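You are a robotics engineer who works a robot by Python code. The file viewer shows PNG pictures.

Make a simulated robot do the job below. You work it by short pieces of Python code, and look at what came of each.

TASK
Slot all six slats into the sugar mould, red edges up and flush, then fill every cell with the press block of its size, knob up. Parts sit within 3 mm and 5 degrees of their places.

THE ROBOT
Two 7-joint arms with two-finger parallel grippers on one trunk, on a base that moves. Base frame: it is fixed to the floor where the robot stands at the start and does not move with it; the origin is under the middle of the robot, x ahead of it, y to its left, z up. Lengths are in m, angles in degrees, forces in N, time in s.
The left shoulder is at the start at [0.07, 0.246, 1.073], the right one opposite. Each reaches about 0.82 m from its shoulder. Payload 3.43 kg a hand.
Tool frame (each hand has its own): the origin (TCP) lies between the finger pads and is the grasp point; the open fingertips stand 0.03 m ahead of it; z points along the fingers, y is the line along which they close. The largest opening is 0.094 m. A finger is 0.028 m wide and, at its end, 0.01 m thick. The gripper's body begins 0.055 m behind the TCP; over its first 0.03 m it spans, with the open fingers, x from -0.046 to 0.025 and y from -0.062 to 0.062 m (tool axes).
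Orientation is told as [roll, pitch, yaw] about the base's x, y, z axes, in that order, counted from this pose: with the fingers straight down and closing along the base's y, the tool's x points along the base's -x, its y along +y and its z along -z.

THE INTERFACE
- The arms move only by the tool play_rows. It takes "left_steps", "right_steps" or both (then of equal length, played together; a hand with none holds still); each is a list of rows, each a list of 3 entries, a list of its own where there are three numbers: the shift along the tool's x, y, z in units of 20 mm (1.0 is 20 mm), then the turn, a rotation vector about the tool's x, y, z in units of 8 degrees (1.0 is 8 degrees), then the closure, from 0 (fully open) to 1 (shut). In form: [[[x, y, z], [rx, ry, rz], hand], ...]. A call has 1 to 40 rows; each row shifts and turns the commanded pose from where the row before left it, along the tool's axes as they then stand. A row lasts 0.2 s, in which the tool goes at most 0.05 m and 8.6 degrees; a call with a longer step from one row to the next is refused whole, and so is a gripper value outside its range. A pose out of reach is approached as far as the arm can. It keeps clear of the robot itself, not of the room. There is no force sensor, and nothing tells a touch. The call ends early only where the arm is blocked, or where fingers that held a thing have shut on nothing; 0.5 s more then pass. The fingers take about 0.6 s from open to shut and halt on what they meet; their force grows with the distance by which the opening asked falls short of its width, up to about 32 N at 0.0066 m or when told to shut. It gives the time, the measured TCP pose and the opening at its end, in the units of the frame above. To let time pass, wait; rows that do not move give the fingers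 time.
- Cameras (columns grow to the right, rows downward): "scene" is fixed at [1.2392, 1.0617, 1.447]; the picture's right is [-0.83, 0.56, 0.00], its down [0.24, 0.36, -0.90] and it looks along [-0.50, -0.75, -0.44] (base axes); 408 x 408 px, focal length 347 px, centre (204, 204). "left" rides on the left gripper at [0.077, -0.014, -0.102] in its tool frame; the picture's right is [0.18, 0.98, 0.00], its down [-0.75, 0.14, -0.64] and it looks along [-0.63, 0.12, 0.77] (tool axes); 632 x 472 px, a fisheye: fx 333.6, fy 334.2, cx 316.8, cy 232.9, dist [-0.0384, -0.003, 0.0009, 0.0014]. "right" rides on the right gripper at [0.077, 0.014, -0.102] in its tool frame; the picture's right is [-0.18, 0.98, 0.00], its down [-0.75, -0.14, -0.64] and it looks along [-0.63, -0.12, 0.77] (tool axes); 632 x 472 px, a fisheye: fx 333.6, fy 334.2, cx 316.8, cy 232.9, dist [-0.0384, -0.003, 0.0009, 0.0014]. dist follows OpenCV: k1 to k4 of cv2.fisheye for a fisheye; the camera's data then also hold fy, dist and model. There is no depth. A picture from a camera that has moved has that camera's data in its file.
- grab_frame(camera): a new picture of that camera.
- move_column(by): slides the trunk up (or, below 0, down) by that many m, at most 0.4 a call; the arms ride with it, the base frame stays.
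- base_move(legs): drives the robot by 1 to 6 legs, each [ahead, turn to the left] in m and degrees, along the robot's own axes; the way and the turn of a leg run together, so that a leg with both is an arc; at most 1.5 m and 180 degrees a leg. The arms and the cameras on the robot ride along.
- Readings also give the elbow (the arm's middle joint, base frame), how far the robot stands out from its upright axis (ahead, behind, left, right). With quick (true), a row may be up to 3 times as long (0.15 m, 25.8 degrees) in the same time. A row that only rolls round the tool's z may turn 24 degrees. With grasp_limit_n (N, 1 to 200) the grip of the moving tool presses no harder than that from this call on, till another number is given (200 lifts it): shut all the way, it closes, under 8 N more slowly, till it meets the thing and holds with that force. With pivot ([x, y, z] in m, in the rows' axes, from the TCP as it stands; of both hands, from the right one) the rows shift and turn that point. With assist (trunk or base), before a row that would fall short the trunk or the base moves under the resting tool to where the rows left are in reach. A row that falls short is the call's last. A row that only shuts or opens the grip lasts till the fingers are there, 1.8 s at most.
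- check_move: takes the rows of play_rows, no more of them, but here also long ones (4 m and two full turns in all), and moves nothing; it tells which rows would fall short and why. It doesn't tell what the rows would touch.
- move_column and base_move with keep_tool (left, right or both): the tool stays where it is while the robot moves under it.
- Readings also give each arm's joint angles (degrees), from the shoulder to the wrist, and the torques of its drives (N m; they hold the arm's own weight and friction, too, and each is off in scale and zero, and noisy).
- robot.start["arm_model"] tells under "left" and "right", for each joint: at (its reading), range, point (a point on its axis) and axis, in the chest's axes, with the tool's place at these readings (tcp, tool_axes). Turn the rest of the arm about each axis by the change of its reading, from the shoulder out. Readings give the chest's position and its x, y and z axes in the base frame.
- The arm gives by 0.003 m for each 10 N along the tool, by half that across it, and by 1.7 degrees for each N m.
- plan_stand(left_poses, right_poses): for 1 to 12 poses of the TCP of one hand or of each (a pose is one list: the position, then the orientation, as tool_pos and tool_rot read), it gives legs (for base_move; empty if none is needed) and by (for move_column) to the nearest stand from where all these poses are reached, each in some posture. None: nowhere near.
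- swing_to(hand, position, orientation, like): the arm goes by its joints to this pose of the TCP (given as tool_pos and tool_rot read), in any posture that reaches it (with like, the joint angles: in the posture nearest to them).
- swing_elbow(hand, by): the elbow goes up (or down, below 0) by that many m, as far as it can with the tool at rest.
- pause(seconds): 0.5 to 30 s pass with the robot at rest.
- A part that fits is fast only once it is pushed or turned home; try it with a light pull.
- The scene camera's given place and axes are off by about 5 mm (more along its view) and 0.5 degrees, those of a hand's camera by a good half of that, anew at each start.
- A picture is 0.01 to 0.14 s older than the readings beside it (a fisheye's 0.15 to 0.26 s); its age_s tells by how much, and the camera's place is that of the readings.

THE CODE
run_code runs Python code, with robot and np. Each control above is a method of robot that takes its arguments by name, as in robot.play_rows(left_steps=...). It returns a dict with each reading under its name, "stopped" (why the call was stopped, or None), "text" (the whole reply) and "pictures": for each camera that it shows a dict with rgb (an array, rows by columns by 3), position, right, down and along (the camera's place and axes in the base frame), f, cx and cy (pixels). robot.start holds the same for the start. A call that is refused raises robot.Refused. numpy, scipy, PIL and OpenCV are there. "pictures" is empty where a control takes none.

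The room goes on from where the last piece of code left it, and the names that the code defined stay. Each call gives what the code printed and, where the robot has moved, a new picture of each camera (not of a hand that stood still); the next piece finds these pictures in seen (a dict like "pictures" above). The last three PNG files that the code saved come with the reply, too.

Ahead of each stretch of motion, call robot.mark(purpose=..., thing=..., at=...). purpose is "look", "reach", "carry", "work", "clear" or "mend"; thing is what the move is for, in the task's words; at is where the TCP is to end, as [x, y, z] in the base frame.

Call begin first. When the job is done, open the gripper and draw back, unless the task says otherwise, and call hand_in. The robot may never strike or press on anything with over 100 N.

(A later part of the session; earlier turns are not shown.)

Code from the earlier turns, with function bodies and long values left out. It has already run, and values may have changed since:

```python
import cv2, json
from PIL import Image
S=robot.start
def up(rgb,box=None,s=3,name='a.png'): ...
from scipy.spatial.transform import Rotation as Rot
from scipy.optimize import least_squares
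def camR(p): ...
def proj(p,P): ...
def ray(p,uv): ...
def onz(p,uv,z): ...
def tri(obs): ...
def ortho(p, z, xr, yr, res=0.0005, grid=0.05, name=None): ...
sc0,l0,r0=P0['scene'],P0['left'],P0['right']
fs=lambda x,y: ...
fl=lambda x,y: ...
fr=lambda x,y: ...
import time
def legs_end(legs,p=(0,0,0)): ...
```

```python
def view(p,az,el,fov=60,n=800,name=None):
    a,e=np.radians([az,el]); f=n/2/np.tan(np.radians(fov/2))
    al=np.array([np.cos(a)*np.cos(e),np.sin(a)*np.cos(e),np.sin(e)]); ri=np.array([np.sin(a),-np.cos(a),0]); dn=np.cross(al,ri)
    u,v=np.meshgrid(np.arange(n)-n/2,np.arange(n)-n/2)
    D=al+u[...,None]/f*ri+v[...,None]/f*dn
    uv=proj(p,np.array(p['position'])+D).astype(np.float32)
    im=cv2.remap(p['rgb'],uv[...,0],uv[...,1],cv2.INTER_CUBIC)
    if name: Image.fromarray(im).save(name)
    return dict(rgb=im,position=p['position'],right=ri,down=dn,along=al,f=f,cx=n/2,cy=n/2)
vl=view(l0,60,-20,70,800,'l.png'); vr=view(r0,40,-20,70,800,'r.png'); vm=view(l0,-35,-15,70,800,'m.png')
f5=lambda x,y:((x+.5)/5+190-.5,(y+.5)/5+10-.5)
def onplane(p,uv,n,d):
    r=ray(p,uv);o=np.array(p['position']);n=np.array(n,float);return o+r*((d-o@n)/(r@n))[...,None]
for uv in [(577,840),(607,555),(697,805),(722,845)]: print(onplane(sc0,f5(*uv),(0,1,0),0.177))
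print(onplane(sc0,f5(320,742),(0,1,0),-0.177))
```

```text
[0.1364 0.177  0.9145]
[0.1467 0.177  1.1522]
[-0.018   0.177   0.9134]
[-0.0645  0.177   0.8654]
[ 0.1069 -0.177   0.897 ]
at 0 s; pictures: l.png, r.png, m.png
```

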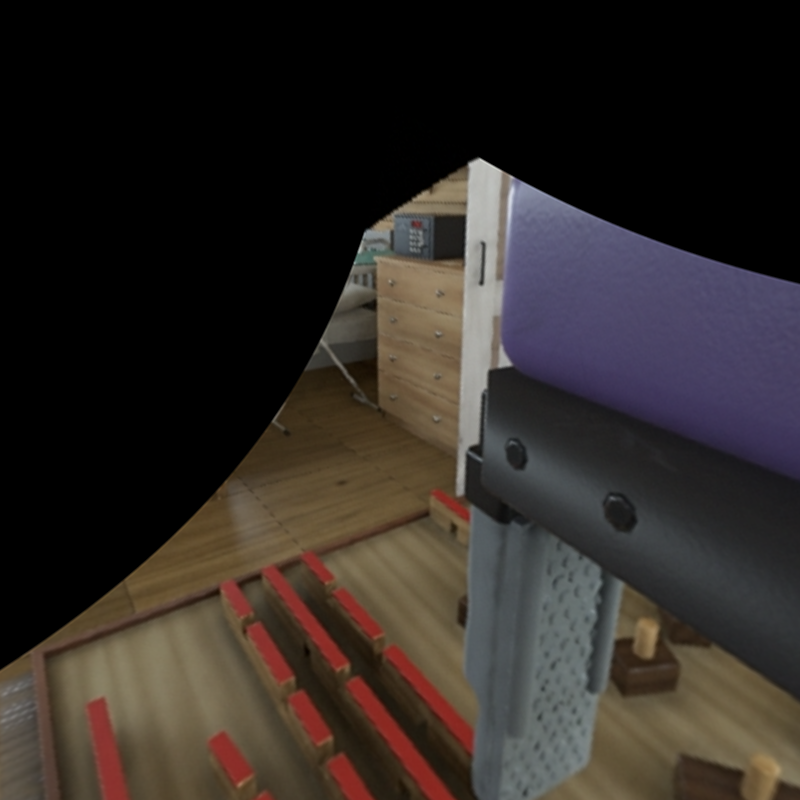

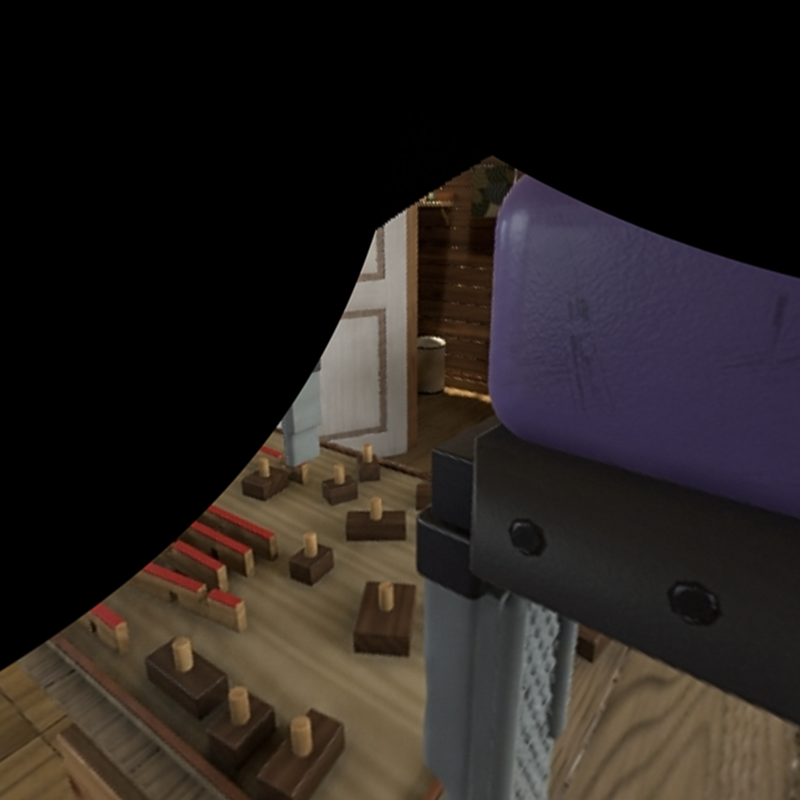

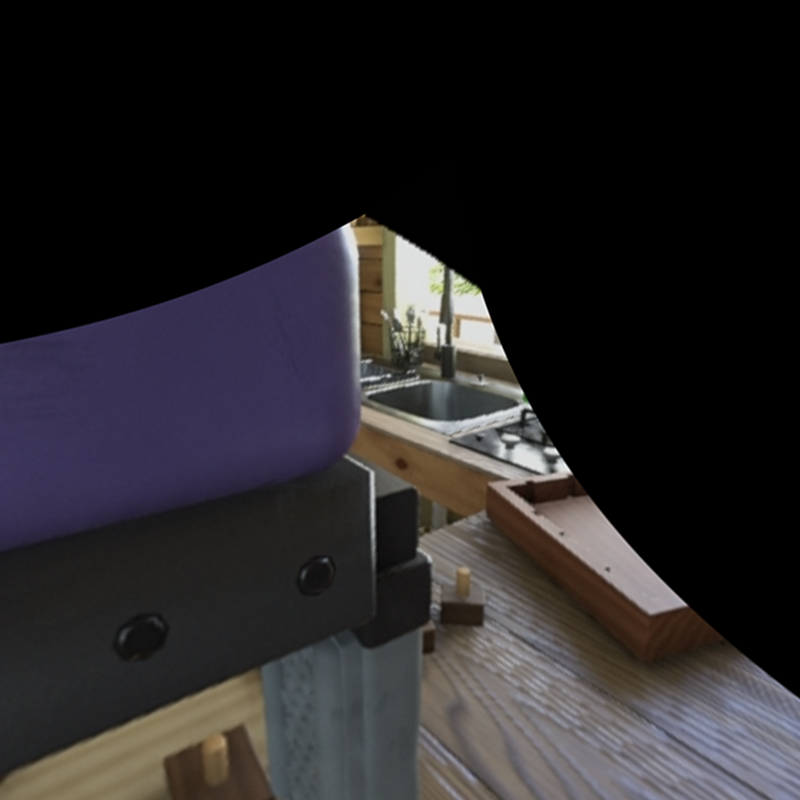

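```python
print(onz(vl,(460,495),0),onz(vr,(410,452),0))
AM=S['arm_model']
R0=np.diag([-1.,1,-1])
def rpy2R(r): return Rot.from_euler('xyz',r,degrees=True).as_matrix()@R0
def R2rpy(R): return Rot.from_matrix(R@R0.T).as_euler('xyz',degrees=True)
def Rz(d): return Rot.from_euler('z',d,degrees=True).as_matrix()
def rod(a,t):
    K=np.array([[0,-a[2],a[1]],[a[2],0,-a[0]],[-a[1],a[0],0]]);return np.eye(3)+np.sin(t)*K+(1-np.cos(t))*K@K
for h in AM:
    AM[h]['A']=np.array(AM[h]['axis'])/np.linalg.norm(AM[h]['axis'],axis=1,keepdims=True); AM[h]['P']=np.array(AM[h]['point'])
def fk(h,q):
    m=AM[h];R=np.eye(3);t=np.zeros(3);pts=[];ax=[]
    for i in range(7):
        p=m['P'][i];pts.append(R@p+t);ax.append(R@m['A'][i])
        Ri=rod(m['A'][i],np.radians(q[i]-m['at'][i]))
        t=t+R@(p-Ri@p);R=R@Ri
    return R@np.array(m['tcp'])+t,R@np.array(m['tool_axes']).T,np.array(pts),np.array(ax)
def ik(h,p,R,q0,it=60,center=0.0):
    q=np.array(q0,float);lo,hi=np.array(AM[h]['range']).T
    for k in range(it):
        pp,RR,pts,ax=fk(h,q)
        e=np.r_[p-pp,0.3*Rot.from_matrix(R@RR.T).as_rotvec()]
        J=np.vstack([np.cross(ax,pp-pts).T,0.3*ax.T])
        Ji=J.T@np.linalg.inv(J@J.T+1e-5*np.eye(6))
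        dq=np.degrees(Ji@e)
        g=np.clip(lo+15-q,0,None)-np.clip(q-hi+15,0,None)
        if k<it-10: dq+=0.2*(np.eye(7)-Ji@J)@g
        dq*=min(1,15/(np.abs(dq).max()+1e-9))
        q=np.clip(q+dq,lo+1,hi-1)
        if np.linalg.norm(e)<1e-5 and np.abs(dq).max()<0.05: break
    return q,np.linalg.norm(e),pts
def toChest(b,p,R,zc=1.073):
    Rb=Rz(b[2]);return Rb.T@(np.array(p)-np.array([b[0],b[1],zc])),Rb.T@R
qr0=np.array(S['right_joint angles'])
def trace(b,poses,q=qr0,zc=1.073,h='right'):
    p0,Ra,_,_=fk(h,q)
    for nm,p,yaw in poses:
        p1,R1=toChest(b,p,rpy2R([0,0,yaw]),zc)
        y0=R2rpy(Ra)[2];dy=(R2rpy(R1)[2]-y0+180)%360-180
        worst=0
        for s in np.linspace(0,1,15)[1:]:
            q,e,pts=ik(h,p0+(p1-p0)*s,rpy2R([0,0,y0+dy*s]),q);worst=max(worst,e)
        print(nm,'rel',p1.round(2),'relyaw %.0f'%R2rpy(R1)[2],q.round(),'err %.4f worst %.4f'%(e,worst),'elbow z %.2f'%(pts[3][2]+zc),'reach %.3f'%np.linalg.norm(pts[5]-pts[1]))
        p0,Ra=p1,R1
    return q
q=trace((1.24,0.22,225),[('C',(0.54,0.57,0.95),94),('A',(0.42,0.52,0.95),94),('B',(0.5,0.45,0.95),102),('F',(0.79,0.65,0.95),90)])
q=trace((1.24,0.22,270),[('Cp',(0.83,-0.39,0.95),167),('Bp',(0.875,-0.40,0.95),257),('cell',(0.68,-0.43,0.96),257),('cell',(0.92,-0.33,0.96),257)],q)
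```

```text
[1.8177 2.0832 0.    ] [2.4931 1.6904 0.    ]
C rel [ 0.25 -0.74 -0.12] relyaw -131 [ 169.  -22.  146.    3.  163. -163.  171.] err 1.1024 worst 1.1024 elbow z 1.34 reach 0.625
A rel [ 0.37 -0.79 -0.12] relyaw -131 [ 169.  -22.  146.    3.  163. -163.  171.] err 1.1540 worst 1.1540 elbow z 1.34 reach 0.625
B rel [ 0.36 -0.69 -0.12] relyaw -123 [ 169.  -22.  146.    3.  163. -163.  171.] err 1.1133 worst 1.1508 elbow z 1.34 reach 0.625
F rel [ 0.01 -0.62 -0.12] relyaw -135 [ 169.  -22.  146.    3.  163. -163.  171.] err 1.0236 worst 1.1033 elbow z 1.34 reach 0.625
Cp rel [ 0.61 -0.41 -0.12] relyaw -103 [  30.  -22.  146.  116.  163. -140.  108.] err 0.5075 worst 0.5776 elbow z 0.86 reach 0.385
Bp rel [ 0.62 -0.36 -0.12] relyaw -13 [  32.  -22.  146.  109.  163. -141.   27.] err 0.4792 worst 0.5053 elbow z 0.86 reach 0.412
cell rel [ 0.65 -0.56 -0.11] relyaw -13 [  30.  -22.  146.  125.  163. -131.   -7.] err 0.6661 worst 0.6661 elbow z 0.86 reach 0.343
cell rel [ 0.55 -0.32 -0.11] relyaw -13 [  28.  -22.  146.  115.  163. -149.   31.] err 0.4139 worst 0.6452 elbow z 0.85 reach 0.388
at 0 s; pictures: none, as the robot has not moved
```

```python
print(fk('right',qr0)[:2])
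print(fk('right',S['left_joint angles'])[:3])
pp,RR,pts,ax=fk('right',qr0)
for i in range(7):
    q=qr0.copy();q[i]+=0.1;print((fk('right',q)[0]-pp)/np.radians(0.1),np.cross(ax[i],pp-pts[i]))
print(ik('right',pp+[0.02,-0.02,-0.02],RR,qr0))
```

```text
(array([ 0.334 , -0.1301,  0.1779]), array([[-1.    , -0.003 ,  0.0017],
       [-0.003 ,  1.    ,  0.0011],
       [-0.0017,  0.0011, -1.    ]]))
(array([ 0.5244, -0.2634,  0.1092]), array([[-1.    , -0.0012, -0.0009],
       [-0.0012,  1.    , -0.0027],
       [ 0.0009, -0.0027, -1.    ]]), array([[ 0.0699, -0.1771,  0.0001],
       [ 0.0699, -0.2463,  0.0001],
       [ 0.1041, -0.2837,  0.0706],
       [ 0.2093, -0.3561,  0.2309],
       [ 0.312 , -0.3378,  0.2692],
       [ 0.5245, -0.2629,  0.2992],
       [ 0.5245, -0.263 ,  0.2442]]))
[-0.178   0.      0.2639] [-0.1778  0.      0.2641]
[ 0.0209 -0.2226  0.1141] [ 0.021  -0.2225  0.1143]
[-0.1898  0.195   0.154 ] [-0.1896  0.1952  0.154 ]
[-0.1373  0.0247 -0.2829] [-0.1371  0.0249 -0.2829]
[-0.146   0.1109  0.0001] [-0.146   0.111  -0.0001]
[-0.0335  0.1611  0.0003] [-0.0335  0.1611  0.0002]
[-0. -0. -0.] [-0. -0. -0.]
(array([ 156.4399,   38.5763,   70.624 ,   97.0349,   16.3701, -138.8137,  111.3237]), np.float64(4.161898164467566e-07), array([[ 0.0699, -0.1771,  0.0001],
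       [ 0.0699, -0.2463,  0.0001],
       [ 0.097 , -0.3004,  0.0623],
       [ 0.1763, -0.405 ,  0.2197],
       [ 0.2407, -0.3342,  0.2761],
       [ 0.3537, -0.1504,  0.3479],
       [ 0.3537, -0.1502,  0.2929]]))
at 0 s; pictures: none, as the robot has not moved
```

```python
def ik(h,p,R,q0,w=2e-4):
    lo,hi=np.radians(np.array(AM[h]['range']).T);x0=np.clip(np.radians(q0),lo+0.021,hi-0.021);mg=0.3
    def f(x):
        pp,RR,pts,ax=fk(h,np.degrees(x))
        return np.r_[pp-p,0.3*Rot.from_matrix(RR@R.T).as_rotvec(),w*(x-x0),w*(np.clip(x-hi+mg,0,None)-np.clip(lo+mg-x,0,None))]
    def j(x):
        pp,RR,pts,ax=fk(h,np.degrees(x))
        return np.vstack([np.cross(ax,pp-pts).T,0.3*ax.T,w*np.eye(7),w*np.diag(((x>hi-mg)|(x<lo+mg))*1.)])
    s=least_squares(f,x0,j,bounds=(lo+0.02,hi-0.02),max_nfev=40)
    q=np.degrees(s.x);return q,np.linalg.norm(s.fun[:6]),fk(h,q)[2]
ik.__defaults__=(5e-3,)
q=trace((1.24,0.22,225),[('C',(0.54,0.57,0.95),94),('A',(0.42,0.52,0.95),94),('B',(0.5,0.45,0.95),102),('F',(0.79,0.65,0.95),90)])
q=trace((1.24,0.22,270),[('Cp',(0.83,-0.39,0.95),167),('Bp',(0.875,-0.40,0.95),257),('cell',(0.68,-0.43,0.96),257),('cell',(0.92,-0.33,0.96),257)],q)
print()
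q=trace((1.24,0.0,230),[('cell',(0.92,-0.33,0.96),257),('cell',(0.68,-0.43,0.96),257),('3',(0.83,-0.11,0.95),200),('4',(0.83,-0.03,0.95),200),('10',(0.775,0.17,0.96),180),('13',(0.875,0.32,0.96),150),('15',(0.88,0.48,0.96),150),('16',(0.735,0.57,0.96),150),('8',(0.448,0.315,0.96),150)],q)
```

```text
C rel [ 0.25 -0.74 -0.12] relyaw -131 [ 102.  110.   95.   75.  -50. -132.  143.] err 0.0001 worst 0.0773 elbow z 1.06 reach 0.531
A rel [ 0.37 -0.79 -0.12] relyaw -131 [ 102.   72.   92.   20.  -60. -121.  121.] err 0.0003 worst 0.0003 elbow z 1.10 reach 0.625
B rel [ 0.36 -0.69 -0.12] relyaw -123 [ 101.   96.   92.   75.  -49. -127.  147.] err 0.0000 worst 0.0001 elbow z 1.07 reach 0.531
F rel [ 0.01 -0.62 -0.12] relyaw -135 [ 106.  146.  103.  105.  -25. -163.  164.] err 0.0525 worst 0.0525 elbow z 1.02 reach 0.429
Cp rel [ 0.61 -0.41 -0.12] relyaw -103 [  93.   49.   98.   61.  -50. -123.  157.] err 0.0001 worst 0.0001 elbow z 1.09 reach 0.568
Bp rel [ 0.62 -0.36 -0.12] relyaw -13 [  85.   44.  112.   62.  -54. -131.   77.] err 0.0000 worst 0.0000 elbow z 1.06 reach 0.567
cell rel [ 0.65 -0.56 -0.11] relyaw -13 [  95.   34.  111.   11.  -73. -118.   29.] err 0.0313 worst 0.0313 elbow z 1.11 reach 0.627
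cell rel [ 0.55 -0.32 -0.11] relyaw -13 [  88.   55.  105.   88.  -45. -130.   92.] err 0.0000 worst 0.0193 elbow z 1.07 reach 0.492

cell rel [ 0.46 -0.03 -0.11] relyaw 27 [  90.   25.  102.   99.  -42. -128.   94.] err 0.0000 worst 0.0000 elbow z 1.08 reach 0.450
cell rel [ 0.69 -0.15 -0.11] relyaw 27 [  95.   -2.  110.   13.  -66. -122.   30.] err 0.0037 worst 0.0037 elbow z 1.11 reach 0.627
3 rel [ 0.35 -0.24 -0.12] relyaw -30 [  99.   76.   95.  137.  -37. -121.  133.] err 0.0000 worst 0.0003 elbow z 1.09 reach 0.286
4 rel [ 0.29 -0.29 -0.12] relyaw -30 [ 103.   93.   94.  143.  -30. -127.  126.] err 0.0228 worst 0.0228 elbow z 1.08 reach 0.259
10 rel [ 0.17 -0.47 -0.11] relyaw -50 [ 108.  143.  100.  143.  -19. -151.  114.] err 0.0052 worst 0.0350 elbow z 1.01 reach 0.259
13 rel [-0.01 -0.49 -0.11] relyaw -80 [  97.  146.  106.  131.   -7. -163.  139.] err 0.1439 worst 0.1439 elbow z 1.05 reach 0.317
15 rel [-0.14 -0.58 -0.11] relyaw -80 [  98.  146.  109.   71.  -30. -163.   75.] err 0.1453 worst 0.1663 elbow z 1.05 reach 0.543
16 rel [-0.11 -0.75 -0.11] relyaw -80 [ 108.  142.  113.   71.  -51. -155.   66.] err 0.0000 worst 0.1336 elbow z 1.02 reach 0.544
8 rel [ 0.27 -0.81 -0.11] relyaw -80 [ 105.   93.   96.   44.  -59. -130.   76.] err 0.0001 worst 0.0001 elbow z 1.08 reach 0.601
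at 0 s; pictures: none, as the robot has not moved
```

```python
LOG=[]
def keep(r,cam,tag):
    p=dict(r['pictures'][cam]);p['tag']=tag;p['cam']=cam
    if cam!='scene':
        p['tp']=np.array(r[cam+'_tool_pos']);p['tR']=rpy2R(r[cam+'_tool_rot']);p['open']=r[cam+'_opening'];p['q']=r[cam+'_joint angles']
    p['base']=r['robot x, y, heading'];p['chest']=(r['chest position'],r['chest axes'])
    LOG.append(p);return p
for c in ('scene','left','right'): keep(S,c,'start')
def snap(cam,tag):
    global last
    r=robot.grab_frame(camera=cam)
    if 'right_tool_pos' in r: last=r
    else: r={**last,'pictures':r['pictures']}
    return keep(r,cam,tag)
robot.mark(purpose='reach',thing='first slat, from the side of the counter where the mould is in reach',at=[0.54,0.57,0.95])
last=robot.base_move(legs=[[0,90],[0.65,0],[0.7*np.radians(120),-120]])
print(last['text']); print(last['pictures'].keys())
time.sleep(0.4)
r=robot.grab_frame(camera='right');print(r['text'])
a=snap('right','way');b=snap('left','way')
```

```text
t: 14.6
left_tool_pos: [1.6126, 1.2226, 1.183]
left_tool_rot: [0.0, 0.0, -29.5]
left_opening: 0.0938
left_joint angles: [154.2, 25.4, 33.7, 70.5, 6.6, -120.7, 60.6]
left_joint torques: [20.57, -1.81, 4.43, -4.62, -0.1, -0.04, 0.12]
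left_elbow: [1.3826, 1.459, 1.3014]
right_tool_pos: [1.2537, 0.9743, 1.2501]
right_tool_rot: [0.0, 0.0, -29.4]
right_opening: 0.0943
right_joint angles: [169.7, 31.0, 58.0, 94.9, 23.1, -132.9, 101.5]
right_joint torques: [9.3, -0.72, 4.47, -4.69, 0.03, -0.02, 0.03]
right_elbow: [0.9562, 0.8604, 1.3254]
trunk travel left (down, up): [-0.653, 0.187]
robot x, y, heading: [1.0263, 1.254, -29.4]
stands out: [0.584, 0.272, 0.432, 0.452]
chest position: [1.0266, 1.2525, 1.0739]
chest axes: [[0.8702, -0.4926, -0.0005], [0.4926, 0.8702, -0.0001], [0.0004, -0.0002, 1.0]]
cut short: leg 3
dict_keys([])
taken
at 15 s; pictures: scene, right, left
```

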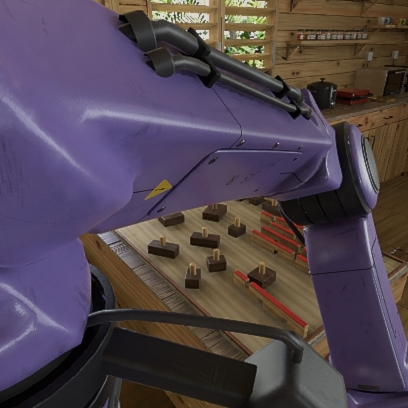

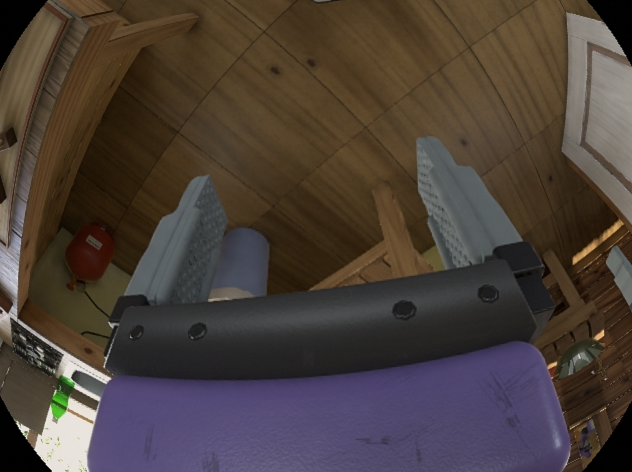

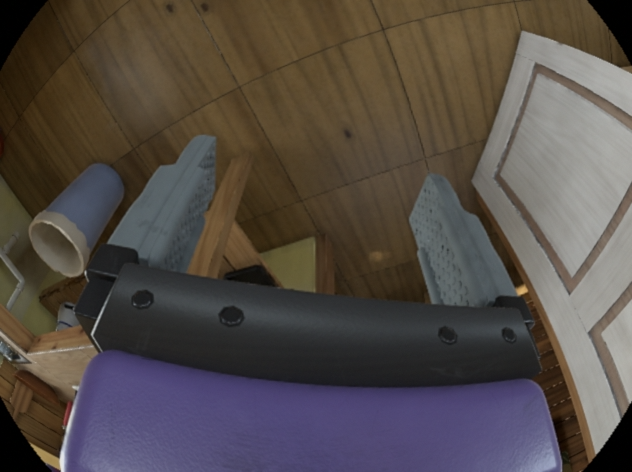

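```python
print({k:v for k,v in last.items() if k in('stopped','cut short')})
a,b=LOG[-2],LOG[-1]
print('vase',onz(a,[(245,228),(268,243),(225,237)],0),onz(b,[(100,165),(122,182),(115,170)],0))
print('side table leg',onz(a,(382,184),0),onz(b,(243,156),0))
print('counter leg',onz(a,(196,20),0))
print('base bit',onz(a,[(314,1),(336,0)],0.2))
ortho(a,0.0,(0.4,2.8),(-1.2,1.8),0.003,0.2,'r.png');
ortho(b,0.0,(0.4,2.8),(-1.2,1.8),0.003,0.2,'l.png');
view(b,-65,-25,70,800,'m.png');
s1=seen['scene']['rgb'].astype(np.float32).mean(2)[240:330,140:240];s0=sc0['rgb'].astype(np.float32).mean(2)[240:330,140:240]
print(cv2.phaseCorrelate(s0,s1))
```

```text
{'stopped': None, 'cut short': 'leg 3'}
vase [[ 1.7915  0.0229  0.    ]
 [ 1.9468  0.0424  0.    ]
 [ 1.7605 -0.1125  0.    ]] [[1.7702 0.0028 0.    ]
 [1.9116 0.0706 0.    ]
 [1.8357 0.0751 0.    ]]
side table leg [2.0308 0.7316 0.    ] [2.0363 0.7368 0.    ]
counter leg [0.901 0.639 0.   ]
base bit [[1.179  1.0253 0.2   ]
 [1.2213 1.0829 0.2   ]]
((0.03988174190681093, 0.025678125128180795), 0.8803137400945028)
at 15 s; pictures: r.png, l.png, m.png
```

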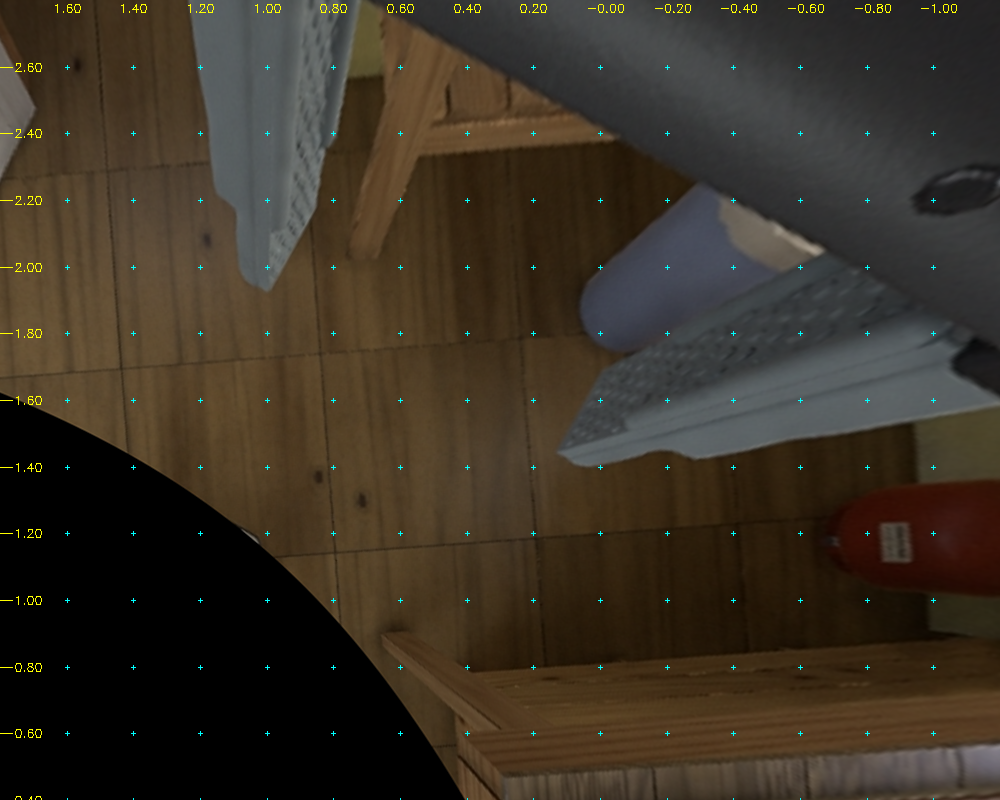

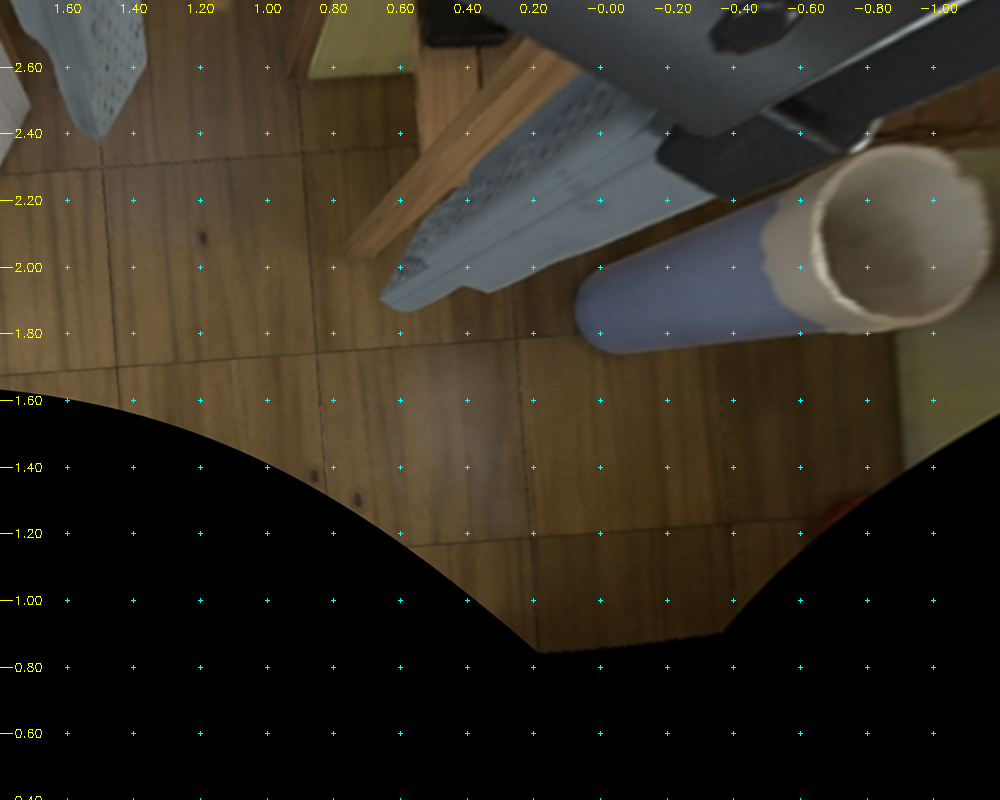

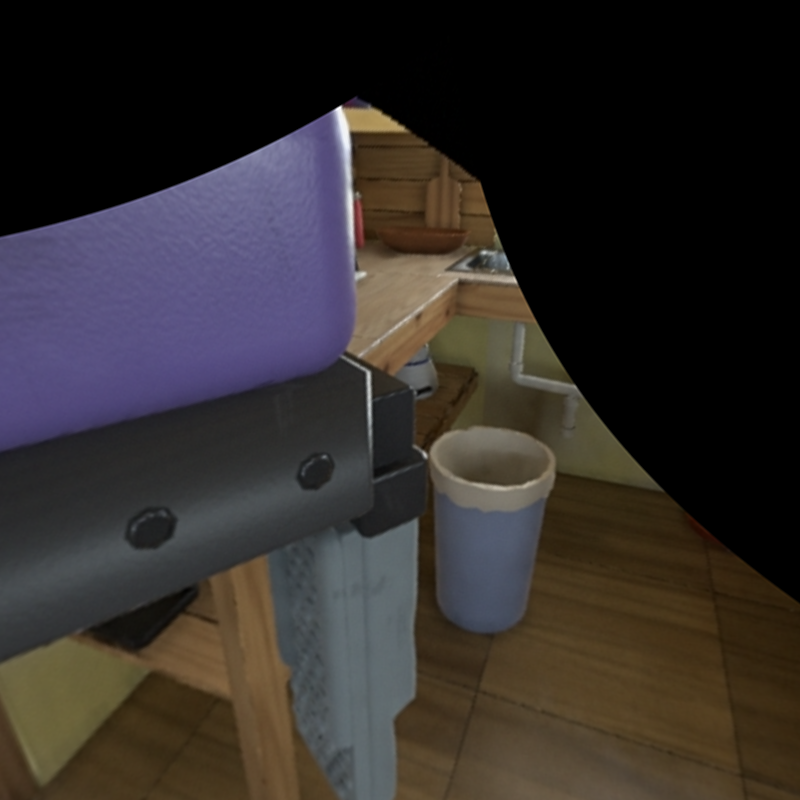

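```python
def basepose():
    c=last['chest position'];ax=np.array(last['chest axes']);return np.array([c[0],c[1],np.degrees(np.arctan2(ax[0,1],ax[0,0]))])
b0=basepose();tg=np.array([1.245,0.20,-120])
dt=tg[2]-b0[2]
def L(x): return [[x[0],dt*0.55],[x[1],dt*0.45]]
s=least_squares(lambda x:(legs_end(L(x),b0)-tg)[:2],[0.6,0.6]);legs=[[float(u),float(v)] for u,v in L(s.x)]
print(b0,legs,legs_end(legs[:1],b0),legs_end(legs,b0))
last=robot.base_move(legs=legs);print(last['text'])
time.sleep(0.4)
a=snap('right','arr');b=snap('left','arr')
```

```text
[  1.0266   1.2525 -29.5132] [[0.5691543996519954, -49.76774436296479], [0.6258909979596607, -40.71906356969846]] [  1.3476   0.8041 -79.2809] [   1.245    0.2   -120.   ]
t: 21.4
left_tool_pos: [1.1881, -0.382, 1.181]
left_tool_rot: [0.0, 0.0, -121.3]
left_opening: 0.0938
left_joint angles: [154.2, 25.4, 33.6, 70.5, 6.7, -120.6, 60.5]
left_joint torques: [20.43, -2.07, 4.66, -4.84, -0.04, -0.04, 0.14]
left_elbow: [1.4309, -0.1611, 1.3025]
right_tool_pos: [0.9512, -0.0143, 1.2522]
right_tool_rot: [0.1, -0.1, -121.1]
right_opening: 0.0943
right_joint angles: [169.8, 31.0, 57.9, 94.9, 23.1, -132.9, 101.5]
right_joint torques: [9.48, -0.74, 4.41, -4.53, 0.04, -0.01, 0.05]
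right_elbow: [0.8485, 0.2859, 1.3291]
trunk travel left (down, up): [-0.653, 0.187]
robot x, y, heading: [1.2355, 0.204, -121.3]
stands out: [0.585, 0.272, 0.432, 0.452]
chest position: [1.2353, 0.2036, 1.073]
chest axes: [[-0.5188, -0.8549, -0.0006], [0.8549, -0.5188, 0.0002], [-0.0005, -0.0005, 1.0]]
at 21 s; pictures: scene, right, left
```

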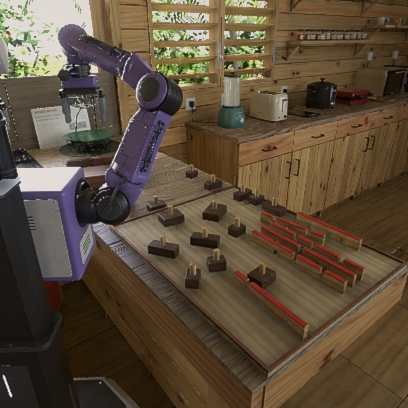

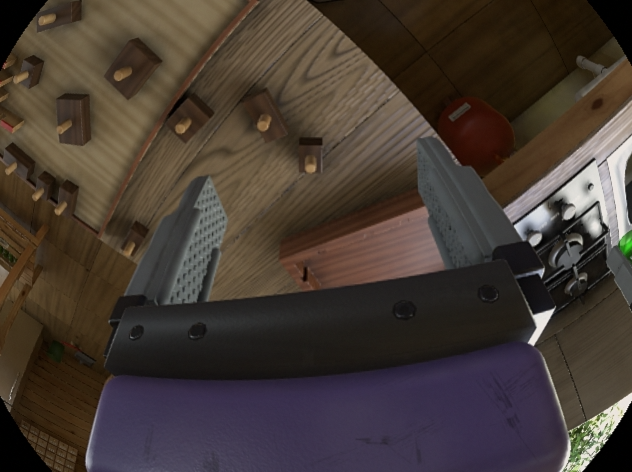

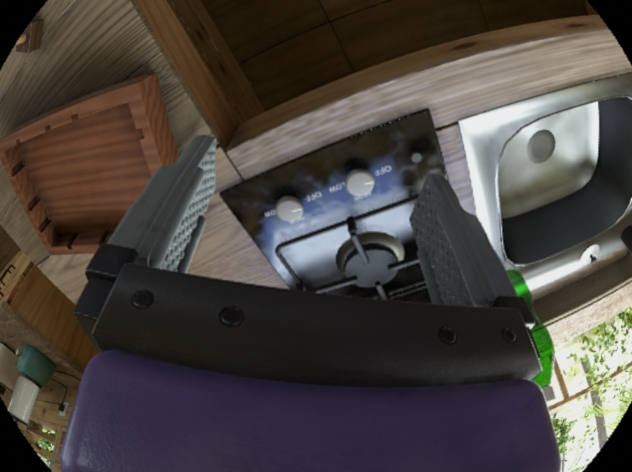

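```python
ra,la=LOG[-2],LOG[-1]
def gam(im,g=0.7,name=None):
    o=(255*(im/255.)**g).astype(np.uint8)
    if name: Image.fromarray(o).save(name)
    return o
gam(ortho(la,0.937,(0.6,1.05),(-0.6,-0.15),0.0004,0.05),0.7,'l.png')
gam(ortho(ra,0.937,(0.4,1.05),(-0.45,0.45),0.0007,0.05),0.7,'r.png')
up(gam(la['rgb']),(0,60,200,270),6,'m.png')
```

```text
at 21 s; pictures: l.png, r.png, m.png
```

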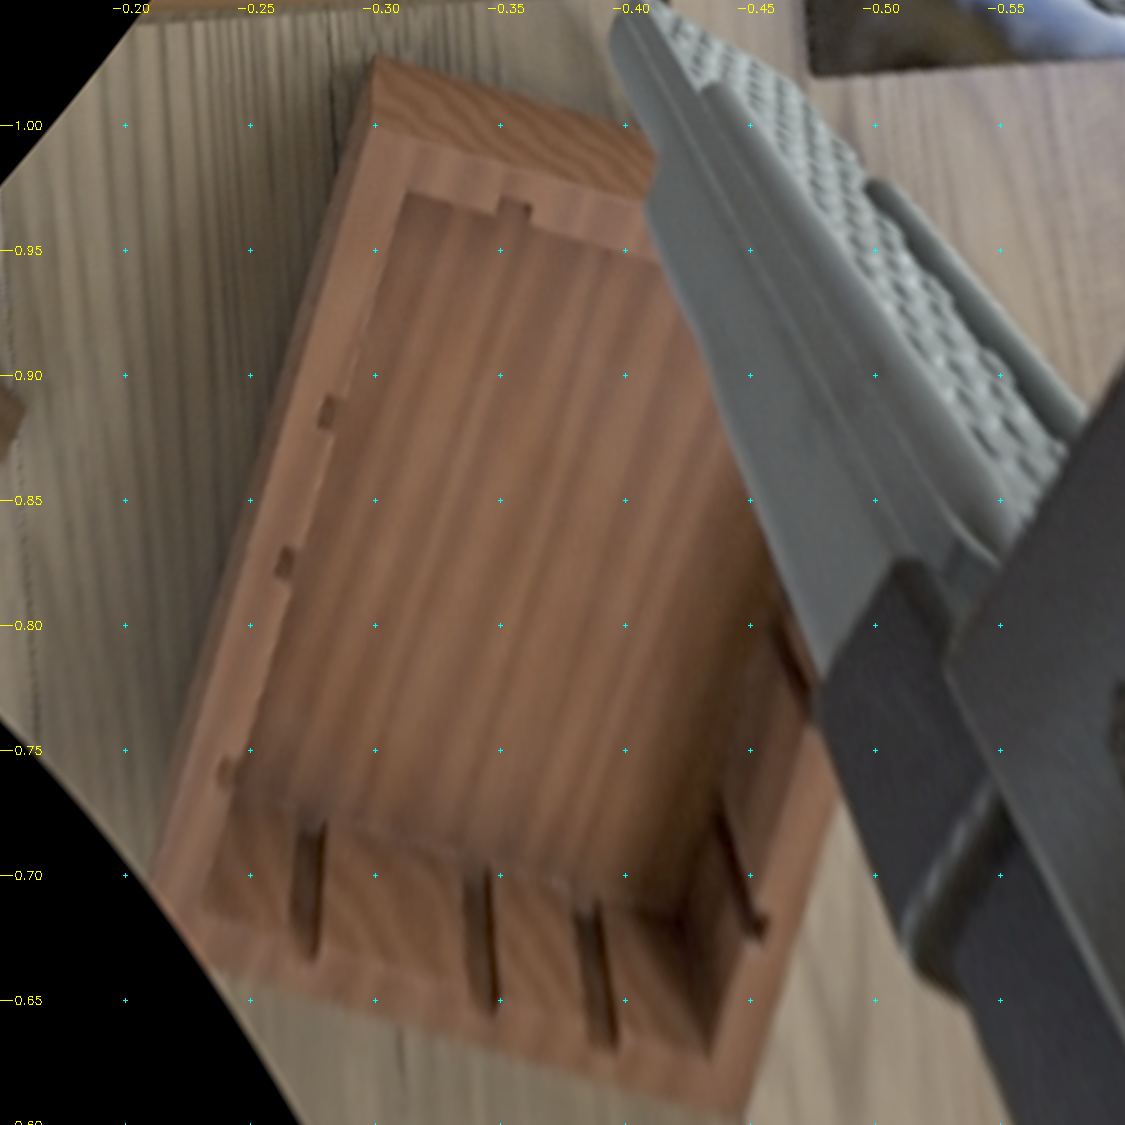

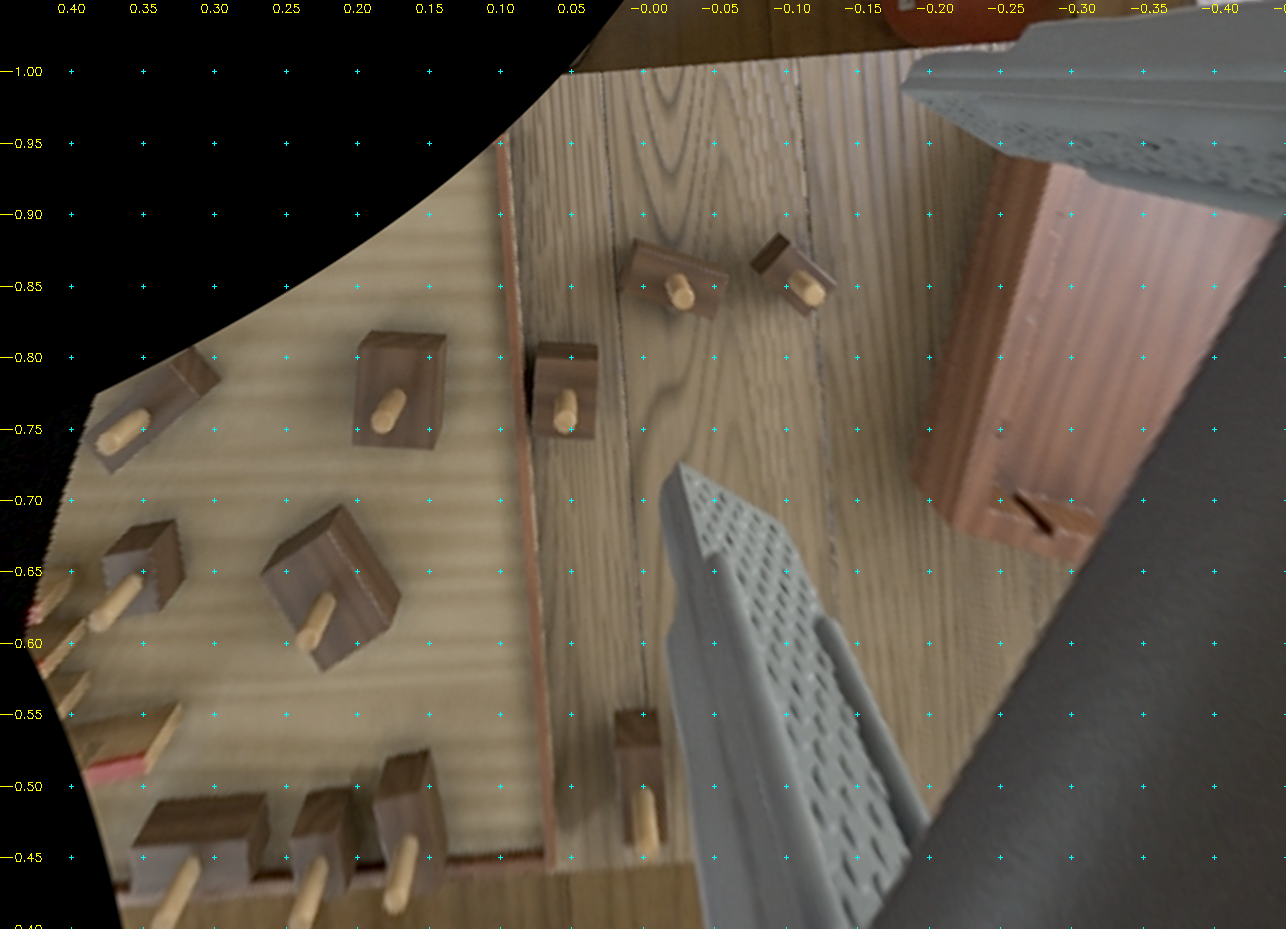

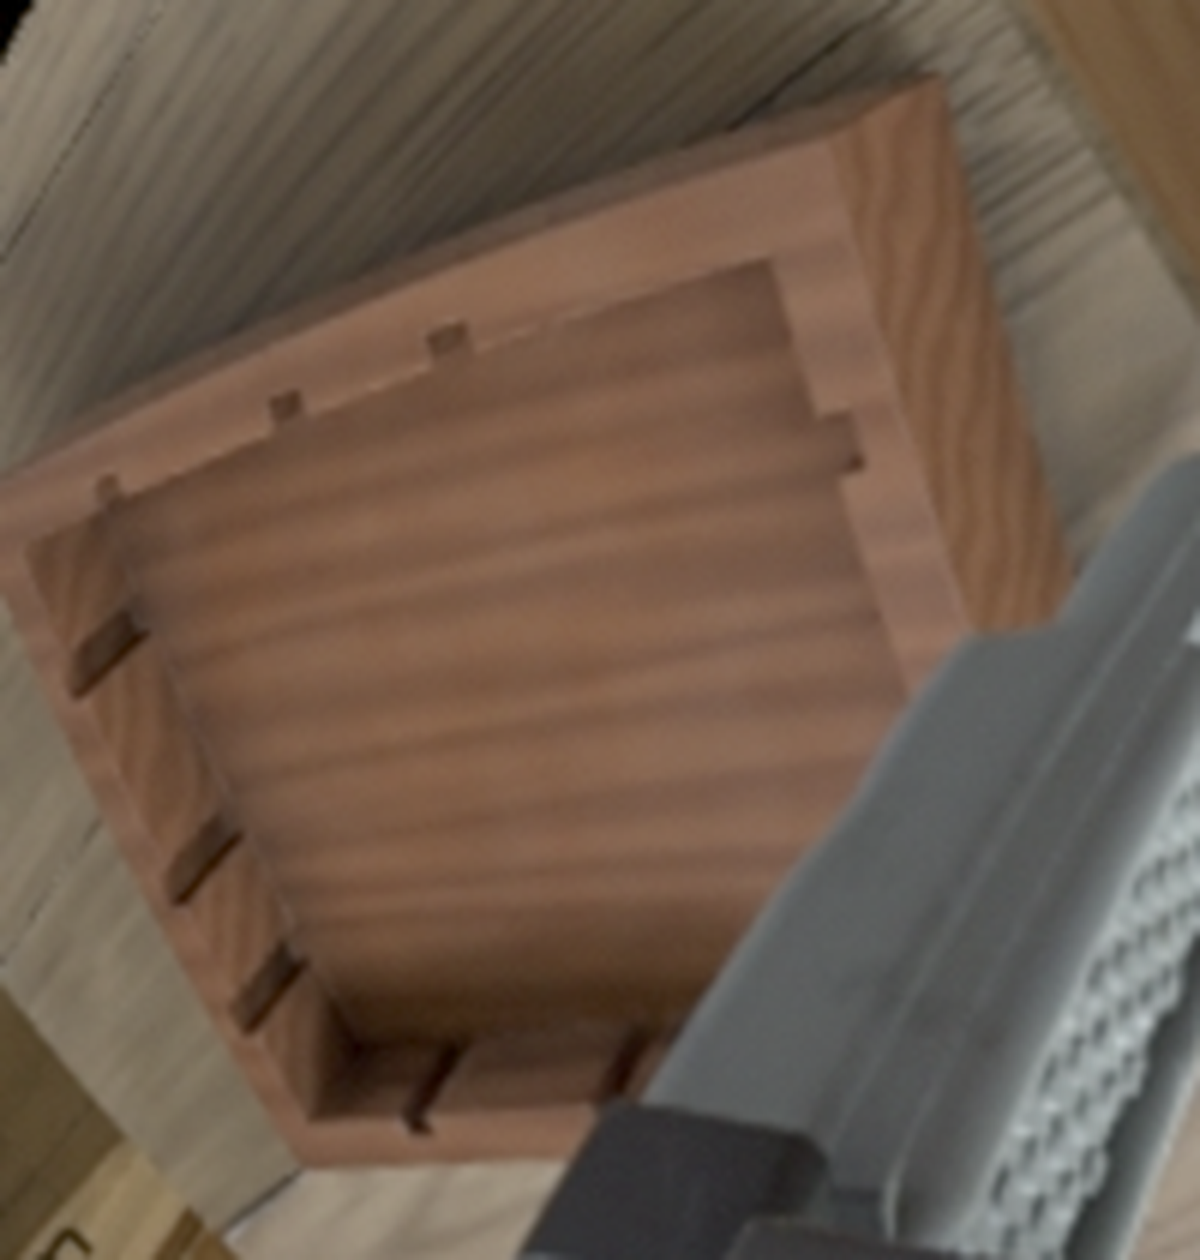

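```python
from scipy.interpolate import CubicSpline,PchipInterpolator
# commanded pose of the right hand, in the robot's own floor frame (x,y,z,yaw)
CMD=dict(p=np.array([0.3339,-0.1299,1.2509]),R=rpy2R([0,0,0]),g=0.0)
STAND=0; BREAD={0:[]}
def note_base(r):
    c=r['chest position'];ax=np.array(r['chest axes'])
    BREAD.setdefault(STAND,[]).append([c[0],c[1],np.degrees(np.arctan2(ax[0,1],ax[0,0]))%360])
    b=r['robot x, y, heading'];BREAD[STAND].append([b[0],b[1],b[2]%360])
note_base(last)
def BASE(s=None): return np.mean(BREAD[STAND if s is None else s],0)
def cmdW():
    b=BASE();Rb=Rz(b[2]);return Rb@CMD['p']+[b[0],b[1],0],Rb@CMD['R']
def shoulder():
    b=BASE();return Rz(b[2])@[0.0699,-0.2463,0]+[b[0],b[1],0]
def zc(r): return 1.0732-(r['trunk travel left (down, up)'][0]+0.653)
def fkW(r=None):
    r=r or last;b=BASE();Rb=Rz(b[2]);p,R,_,_=fk('right',r['right_joint angles']);return Rb@p+[b[0],b[1],zc(r)],Rb@R
def rows_for(poses):
    p,R=cmdW();rows=[]
    for p1,R1,g in poses:
        rows.append([(R.T@(p1-p)/0.02).tolist(),(np.degrees(Rot.from_matrix(R.T@R1).as_rotvec())/8).tolist(),float(np.clip(g,0,1))]);p,R=p1,R1
    return rows
def status():
    p,R=cmdW();pf,Rf=fkW()
    print('cmd',p,R2rpy(R).round(2),'| fk-cmd',((pf-p)*1000).round(1),np.degrees(Rot.from_matrix(Rf@R.T).as_rotvec()).round(2),'| read-cmd',((np.array(last['right_tool_pos'])-p)*1000).round(1),np.degrees(Rot.from_matrix(rpy2R(last['right_tool_rot'])@R.T).as_rotvec()).round(2))
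    print('  q',last['right_joint angles'],'open',last['right_opening'],'elbow z',last['right_elbow'][2],'zc %.3f'%zc(last),'tq',last['right_joint torques'],'t',last['t'],'STOP '+str(last['stopped']) if last['stopped'] else '',[l for l in last['text'].split('\n')[18:]])
def play(poses,check=True,**kw):
    global last
    rows=rows_for(poses)
    last=robot.play_rows(right_steps=rows,**kw)
    b=BASE();Rb=Rz(b[2]);CMD.update(p=Rb.T@(poses[-1][0]-[b[0],b[1],0]),R=Rb.T@poses[-1][1],g=poses[-1][2])
    note_base(last);status();return last
def chk(poses):
    r=robot.check_move(right_steps=rows_for(poses));print(len(poses),'rows:',r['text']);return r
def bez(P,s):
    P=[np.array(p,float) for p in P];s=np.asarray(s)[:,None]
    while len(P)>1: P=[a*(1-s)+b*s for a,b in zip(P[:-1],P[1:])]
    return P[0]
def path(ctrl,dyaw=0.,g=None,v=0.045,w=8.0,Rend=None,nmin=2,gspan=(0,1),yspan=(0,1)):
    """Bezier from the commanded pose through control points; yaw and grip change on the way"""
    p,R=cmdW();g0=CMD['g'];g=g0 if g is None else g
    s=np.linspace(0,1,600);X=bez([p]+list(ctrl),s)
    d=np.r_[0,np.cumsum(np.linalg.norm(np.diff(X,axis=0),axis=1))];u=d/d[-1] if d[-1]>1e-6 else s
    Y=np.clip((u-yspan[0])/(yspan[1]-yspan[0]),0,1)
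    rv=np.zeros(3) if Rend is None else Rot.from_matrix((Rz(dyaw)@R).T@Rend).as_rotvec()
    T=np.r_[0,np.cumsum(np.maximum(np.maximum(np.diff(d)/v,np.diff(Y)*(abs(dyaw)+np.degrees(np.linalg.norm(rv)))/w),1e-9))]
    n=nmin
    while True:
        sp=np.minimum(1,np.minimum((np.arange(n)+1)/2.2,(n-np.arange(n))/2.6))
        if sp.sum()>=T[-1]: break
        n+=1
    tt=np.cumsum(sp)/sp.sum()*T[-1];ss=np.interp(tt,T,s);ss[-1]=1;out=[]
    for si,x in zip(ss,bez([p]+list(ctrl),ss)):
        y=np.interp(si,s,Y);ui=np.interp(si,s,u)
        out.append((x,Rz(dyaw*y)@R@Rot.from_rotvec(rv*y).as_matrix(),g0+(g-g0)*np.clip((ui-gspan[0])/(gspan[1]-gspan[0]),0,1)))
    return out
def yawW(): return R2rpy(cmdW()[1])[2]
def wrap(a): return (a+180)%360-180
def look(tag,cam='right'):
    time.sleep(0.35)
    p=snap(cam,tag);p['stand']=STAND;p['zc']=zc(last);p['cmd']=(CMD['p'].copy(),CMD['R'].copy());p['tq']=last['right_joint torques'];p['i']=len(LOG)-1;return p
for i,p in enumerate(LOG): p['i']=i
for p in (ra,la): p['stand']=0;p['zc']=1.0732
print(BASE(),shoulder(),cmdW()[0],yawW())
ps=path([(0.74,-0.04,1.23),(0.58,0.18,1.19),(0.555,0.45,1.15)],dyaw=wrap(97-yawW()))
print([round(float(np.linalg.norm((x[0]-shoulder())[:2])),2) for x in ps]);r=chk(ps);print({k:v for k,v in r.items() if k!='text'})
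```

```text
[  1.2354   0.2038 238.7242] [0.9886 0.2719 0.    ] [ 0.951  -0.0141  1.2509] -121.27583136163469
[0.29, 0.3, 0.31, 0.32, 0.32, 0.33, 0.33, 0.34, 0.35, 0.35, 0.36, 0.37, 0.38, 0.39, 0.41, 0.42, 0.43, 0.45, 0.46, 0.47]
20 rows: right hand would fall short: row 8, 9, 10, 11, 12, 13, 14, 15, 16, 18 (row 8: joint 1, 6 at its end (1 is at the shoulder); short by 0.013 m and 3.0 degrees; another posture of the arm reaches the last pose; with assist the robot looks for a place from which the rows are in reach)
{'stopped': None, 'right hand would fall short': 'row 8, 9, 10, 11, 12, 13, 14, 15, 16, 18 (row 8: joint 1, 6 at its end (1 is at the shoulder); short by 0.013 m and 3.0 degrees; another posture of the arm reaches the last pose; with assist the robot looks for a place from which the rows are in reach)', 'pictures': {}}
at 21 s; pictures: scene
```

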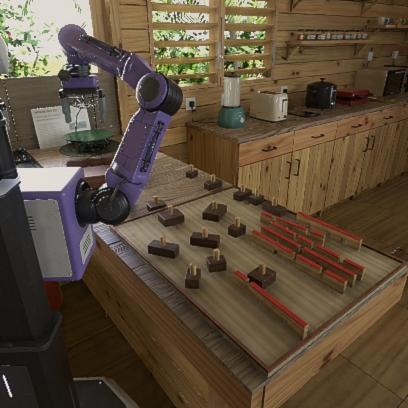

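```python
def sim(ps,q=None,b=None,z=None,every=3):
    q=np.array(last['right_joint angles']) if q is None else q;b=BASE() if b is None else b;z=z or zc(last)
    for i,(p,R,g) in enumerate(ps):
        q,e,pts=ik('right',*toChest(b,p,R,z),q)
        if i%every==0 or i==len(ps)-1 or e>1e-3: print(i,p.round(3),q.round(),'%.4f'%e,'elbow z %.2f'%(pts[3][2]+z))
    return q
for ctrl in ([(0.72,-0.10,1.2),(0.54,0.15,1.16),(0.545,0.45,1.15)],[(0.7,-0.12,1.2),(0.47,0.12,1.16),(0.54,0.45,1.14)],[(0.7,-0.08,1.15),(0.52,0.15,1.13),(0.53,0.45,1.12)]):
    ps=path(ctrl,dyaw=wrap(97-yawW()))
    ps2=ps+[(np.array([0.54,0.53,1.05]),rpy2R([0,0,94]),0),(np.array([0.54,0.57,1.0]),rpy2R([0,0,94]),0),(np.array([0.54,0.57,0.94]),rpy2R([0,0,94]),0)]
    print([round(float(np.linalg.norm((x[0]-shoulder())[:2])),2) for x in ps]);chk(ps2);sim(ps2)
```

```text
[0.3, 0.31, 0.33, 0.34, 0.35, 0.36, 0.37, 0.38, 0.38, 0.39, 0.4, 0.4, 0.41, 0.42, 0.43, 0.44, 0.45, 0.46, 0.47, 0.48]
23 rows: right hand would fall short: row 10, 11, 12, 13, 14, 15, 16, 17, 18, 19, 20, 21, 22, 23 (row 10: joint 1, 6 at its end (1 is at the shoulder); short by 0.011 m and 2.0 degrees; another posture of the arm reaches the last pose; with assist the robot looks for a place from which the rows are in reach)
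0 [ 0.934 -0.02   1.247] [ 166.   33.   60.   94.   21. -135.  106.] 0.0000 elbow z 1.32
3 [ 0.822 -0.028  1.222] [ 160.   42.   55.   91.   11. -139.  120.] 0.0000 elbow z 1.29
6 [0.716 0.018 1.198] [ 162.   54.   48.   89.    6. -146.  135.] 0.0000 elbow z 1.25
9 [0.637 0.104 1.18 ] [ 169.   67.   42.   87.    8. -163.  159.] 0.0096 elbow z 1.20
10 [0.616 0.138 1.174] [ 169.   69.   41.   84.    4. -163.  161.] 0.0312 elbow z 1.19
11 [0.598 0.173 1.17 ] [ 169.   70.   39.   79.   -0. -163.  162.] 0.0525 elbow z 1.18
12 [0.584 0.21  1.166] [ 169.   69.   36.   71.   -2. -163.  161.] 0.0723 elbow z 1.19
13 [0.571 0.248 1.162] [ 169.   59.   21.   53.    5. -163.  152.] 0.0874 elbow z 1.22
15 [0.554 0.325 1.156] [ 166.   10.  -72.   80.   42. -103.   77.] 0.0000 elbow z 1.34
18 [0.545 0.435 1.151] [ 162.   20.  -89.   71.   52. -107.   83.] 0.0000 elbow z 1.32
21 [0.54 0.57 1.  ] [ 158.   43. -101.   68.   56.  -89.   63.] 0.0000 elbow z 1.25
22 [0.54 0.57 0.94] [155.  47. -97.  72.  56. -80.  58.] 0.0000 elbow z 1.23
[0.3, 0.32, 0.34, 0.36, 0.37, 0.39, 0.4, 0.41, 0.42, 0.43, 0.44, 0.44, 0.45, 0.45, 0.46, 0.46, 0.47, 0.47, 0.48, 0.48]
23 rows: right hand would fall short: row 12, 13, 14, 15, 16, 17, 18, 19, 20, 21, 22, 23 (row 12: joint 1, 6 at its end (1 is at the shoulder); short by 0.025 m and 5.0 degrees; another posture of the arm reaches the last pose; with assist the robot looks for a place from which the rows are in reach)
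0 [ 0.933 -0.021  1.247] [ 166.   33.   60.   94.   21. -135.  106.] 0.0000 elbow z 1.32
3 [ 0.815 -0.039  1.224] [ 159.   40.   55.   88.   10. -138.  118.] 0.0000 elbow z 1.29
6 [ 0.696 -0.003  1.2  ] [ 158.   49.   48.   82.    3. -143.  128.] 0.0000 elbow z 1.26
9 [0.604 0.081 1.179] [ 165.   61.   38.   78.   -1. -152.  143.] 0.0001 elbow z 1.22
11 [0.562 0.153 1.167] [ 169.   68.   36.   74.   -0. -163.  157.] 0.0155 elbow z 1.19
12 [0.548 0.193 1.162] [ 169.   68.   34.   67.   -3. -163.  157.] 0.0349 elbow z 1.19
13 [0.537 0.234 1.157] [ 169.   66.   29.   58.   -4. -163.  155.] 0.0525 elbow z 1.20
14 [0.53  0.275 1.153] [ 169.   60.   18.   45.    2. -163.  149.] 0.0656 elbow z 1.22
15 [0.527 0.318 1.15 ] [ 169.   56.    1.   33.   13. -163.  144.] 0.0724 elbow z 1.23
18 [0.537 0.434 1.141] [ 165.   22.  -85.   70.   46. -105.   86.] 0.0000 elbow z 1.32
21 [0.54 0.57 1.  ] [ 161.   43. -100.   68.   52.  -88.   64.] 0.0000 elbow z 1.26
22 [0.54 0.57 0.94] [157.  47. -97.  72.  53. -79.  59.] 0.0000 elbow z 1.24
[0.3, 0.31, 0.32, 0.34, 0.35, 0.36, 0.37, 0.38, 0.39, 0.4, 0.41, 0.42, 0.42, 0.43, 0.44, 0.45, 0.46, 0.48, 0.49, 0.49]
23 rows: right hand would fall short: row 11, 12, 13, 14, 15, 16, 17, 18, 19, 20, 21, 22, 23 (row 11: joint 1, 6 at its end (1 is at the shoulder); short by 0.025 m and 5.0 degrees; another posture of the arm reaches the last pose; with assist the robot looks for a place from which the rows are in reach)
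0 [ 0.934 -0.018  1.244] [ 166.   33.   60.   95.   20. -134.  106.] 0.0000 elbow z 1.32
3 [ 0.824 -0.022  1.204] [ 160.   45.   56.   95.    8. -136.  120.] 0.0000 elbow z 1.28
6 [0.715 0.018 1.171] [ 160.   58.   50.   94.   -0. -142.  134.] 0.0000 elbow z 1.23
9 [0.628 0.099 1.148] [ 169.   71.   40.   91.    1. -159.  156.] 0.0002 elbow z 1.18
10 [0.605 0.133 1.142] [ 169.   74.   40.   88.   -0. -163.  162.] 0.0159 elbow z 1.16
11 [0.585 0.168 1.137] [ 169.   76.   39.   83.   -4. -163.  163.] 0.0366 elbow z 1.16
12 [0.569 0.205 1.134] [ 169.   76.   38.   76.   -8. -163.  163.] 0.0562 elbow z 1.15
13 [0.556 0.243 1.13 ] [ 169.   74.   35.   67.  -10. -163.  160.] 0.0733 elbow z 1.16
14 [0.545 0.282 1.128] [ 169.   67.   25.   51.   -6. -163.  154.] 0.0854 elbow z 1.19
15 [0.538 0.322 1.125] [ 169.   60.    6.   36.    7. -163.  146.] 0.0891 elbow z 1.21
18 [0.53  0.434 1.121] [ 165.   23.  -84.   72.   44. -101.   84.] 0.0000 elbow z 1.32
21 [0.54 0.57 1.  ] [ 162.   43. -100.   68.   52.  -88.   65.] 0.0000 elbow z 1.26
22 [0.54 0.57 0.94] [157.  47. -97.  72.  53. -79.  59.] 0.0000 elbow z 1.24
at 21 s; pictures: scene
```

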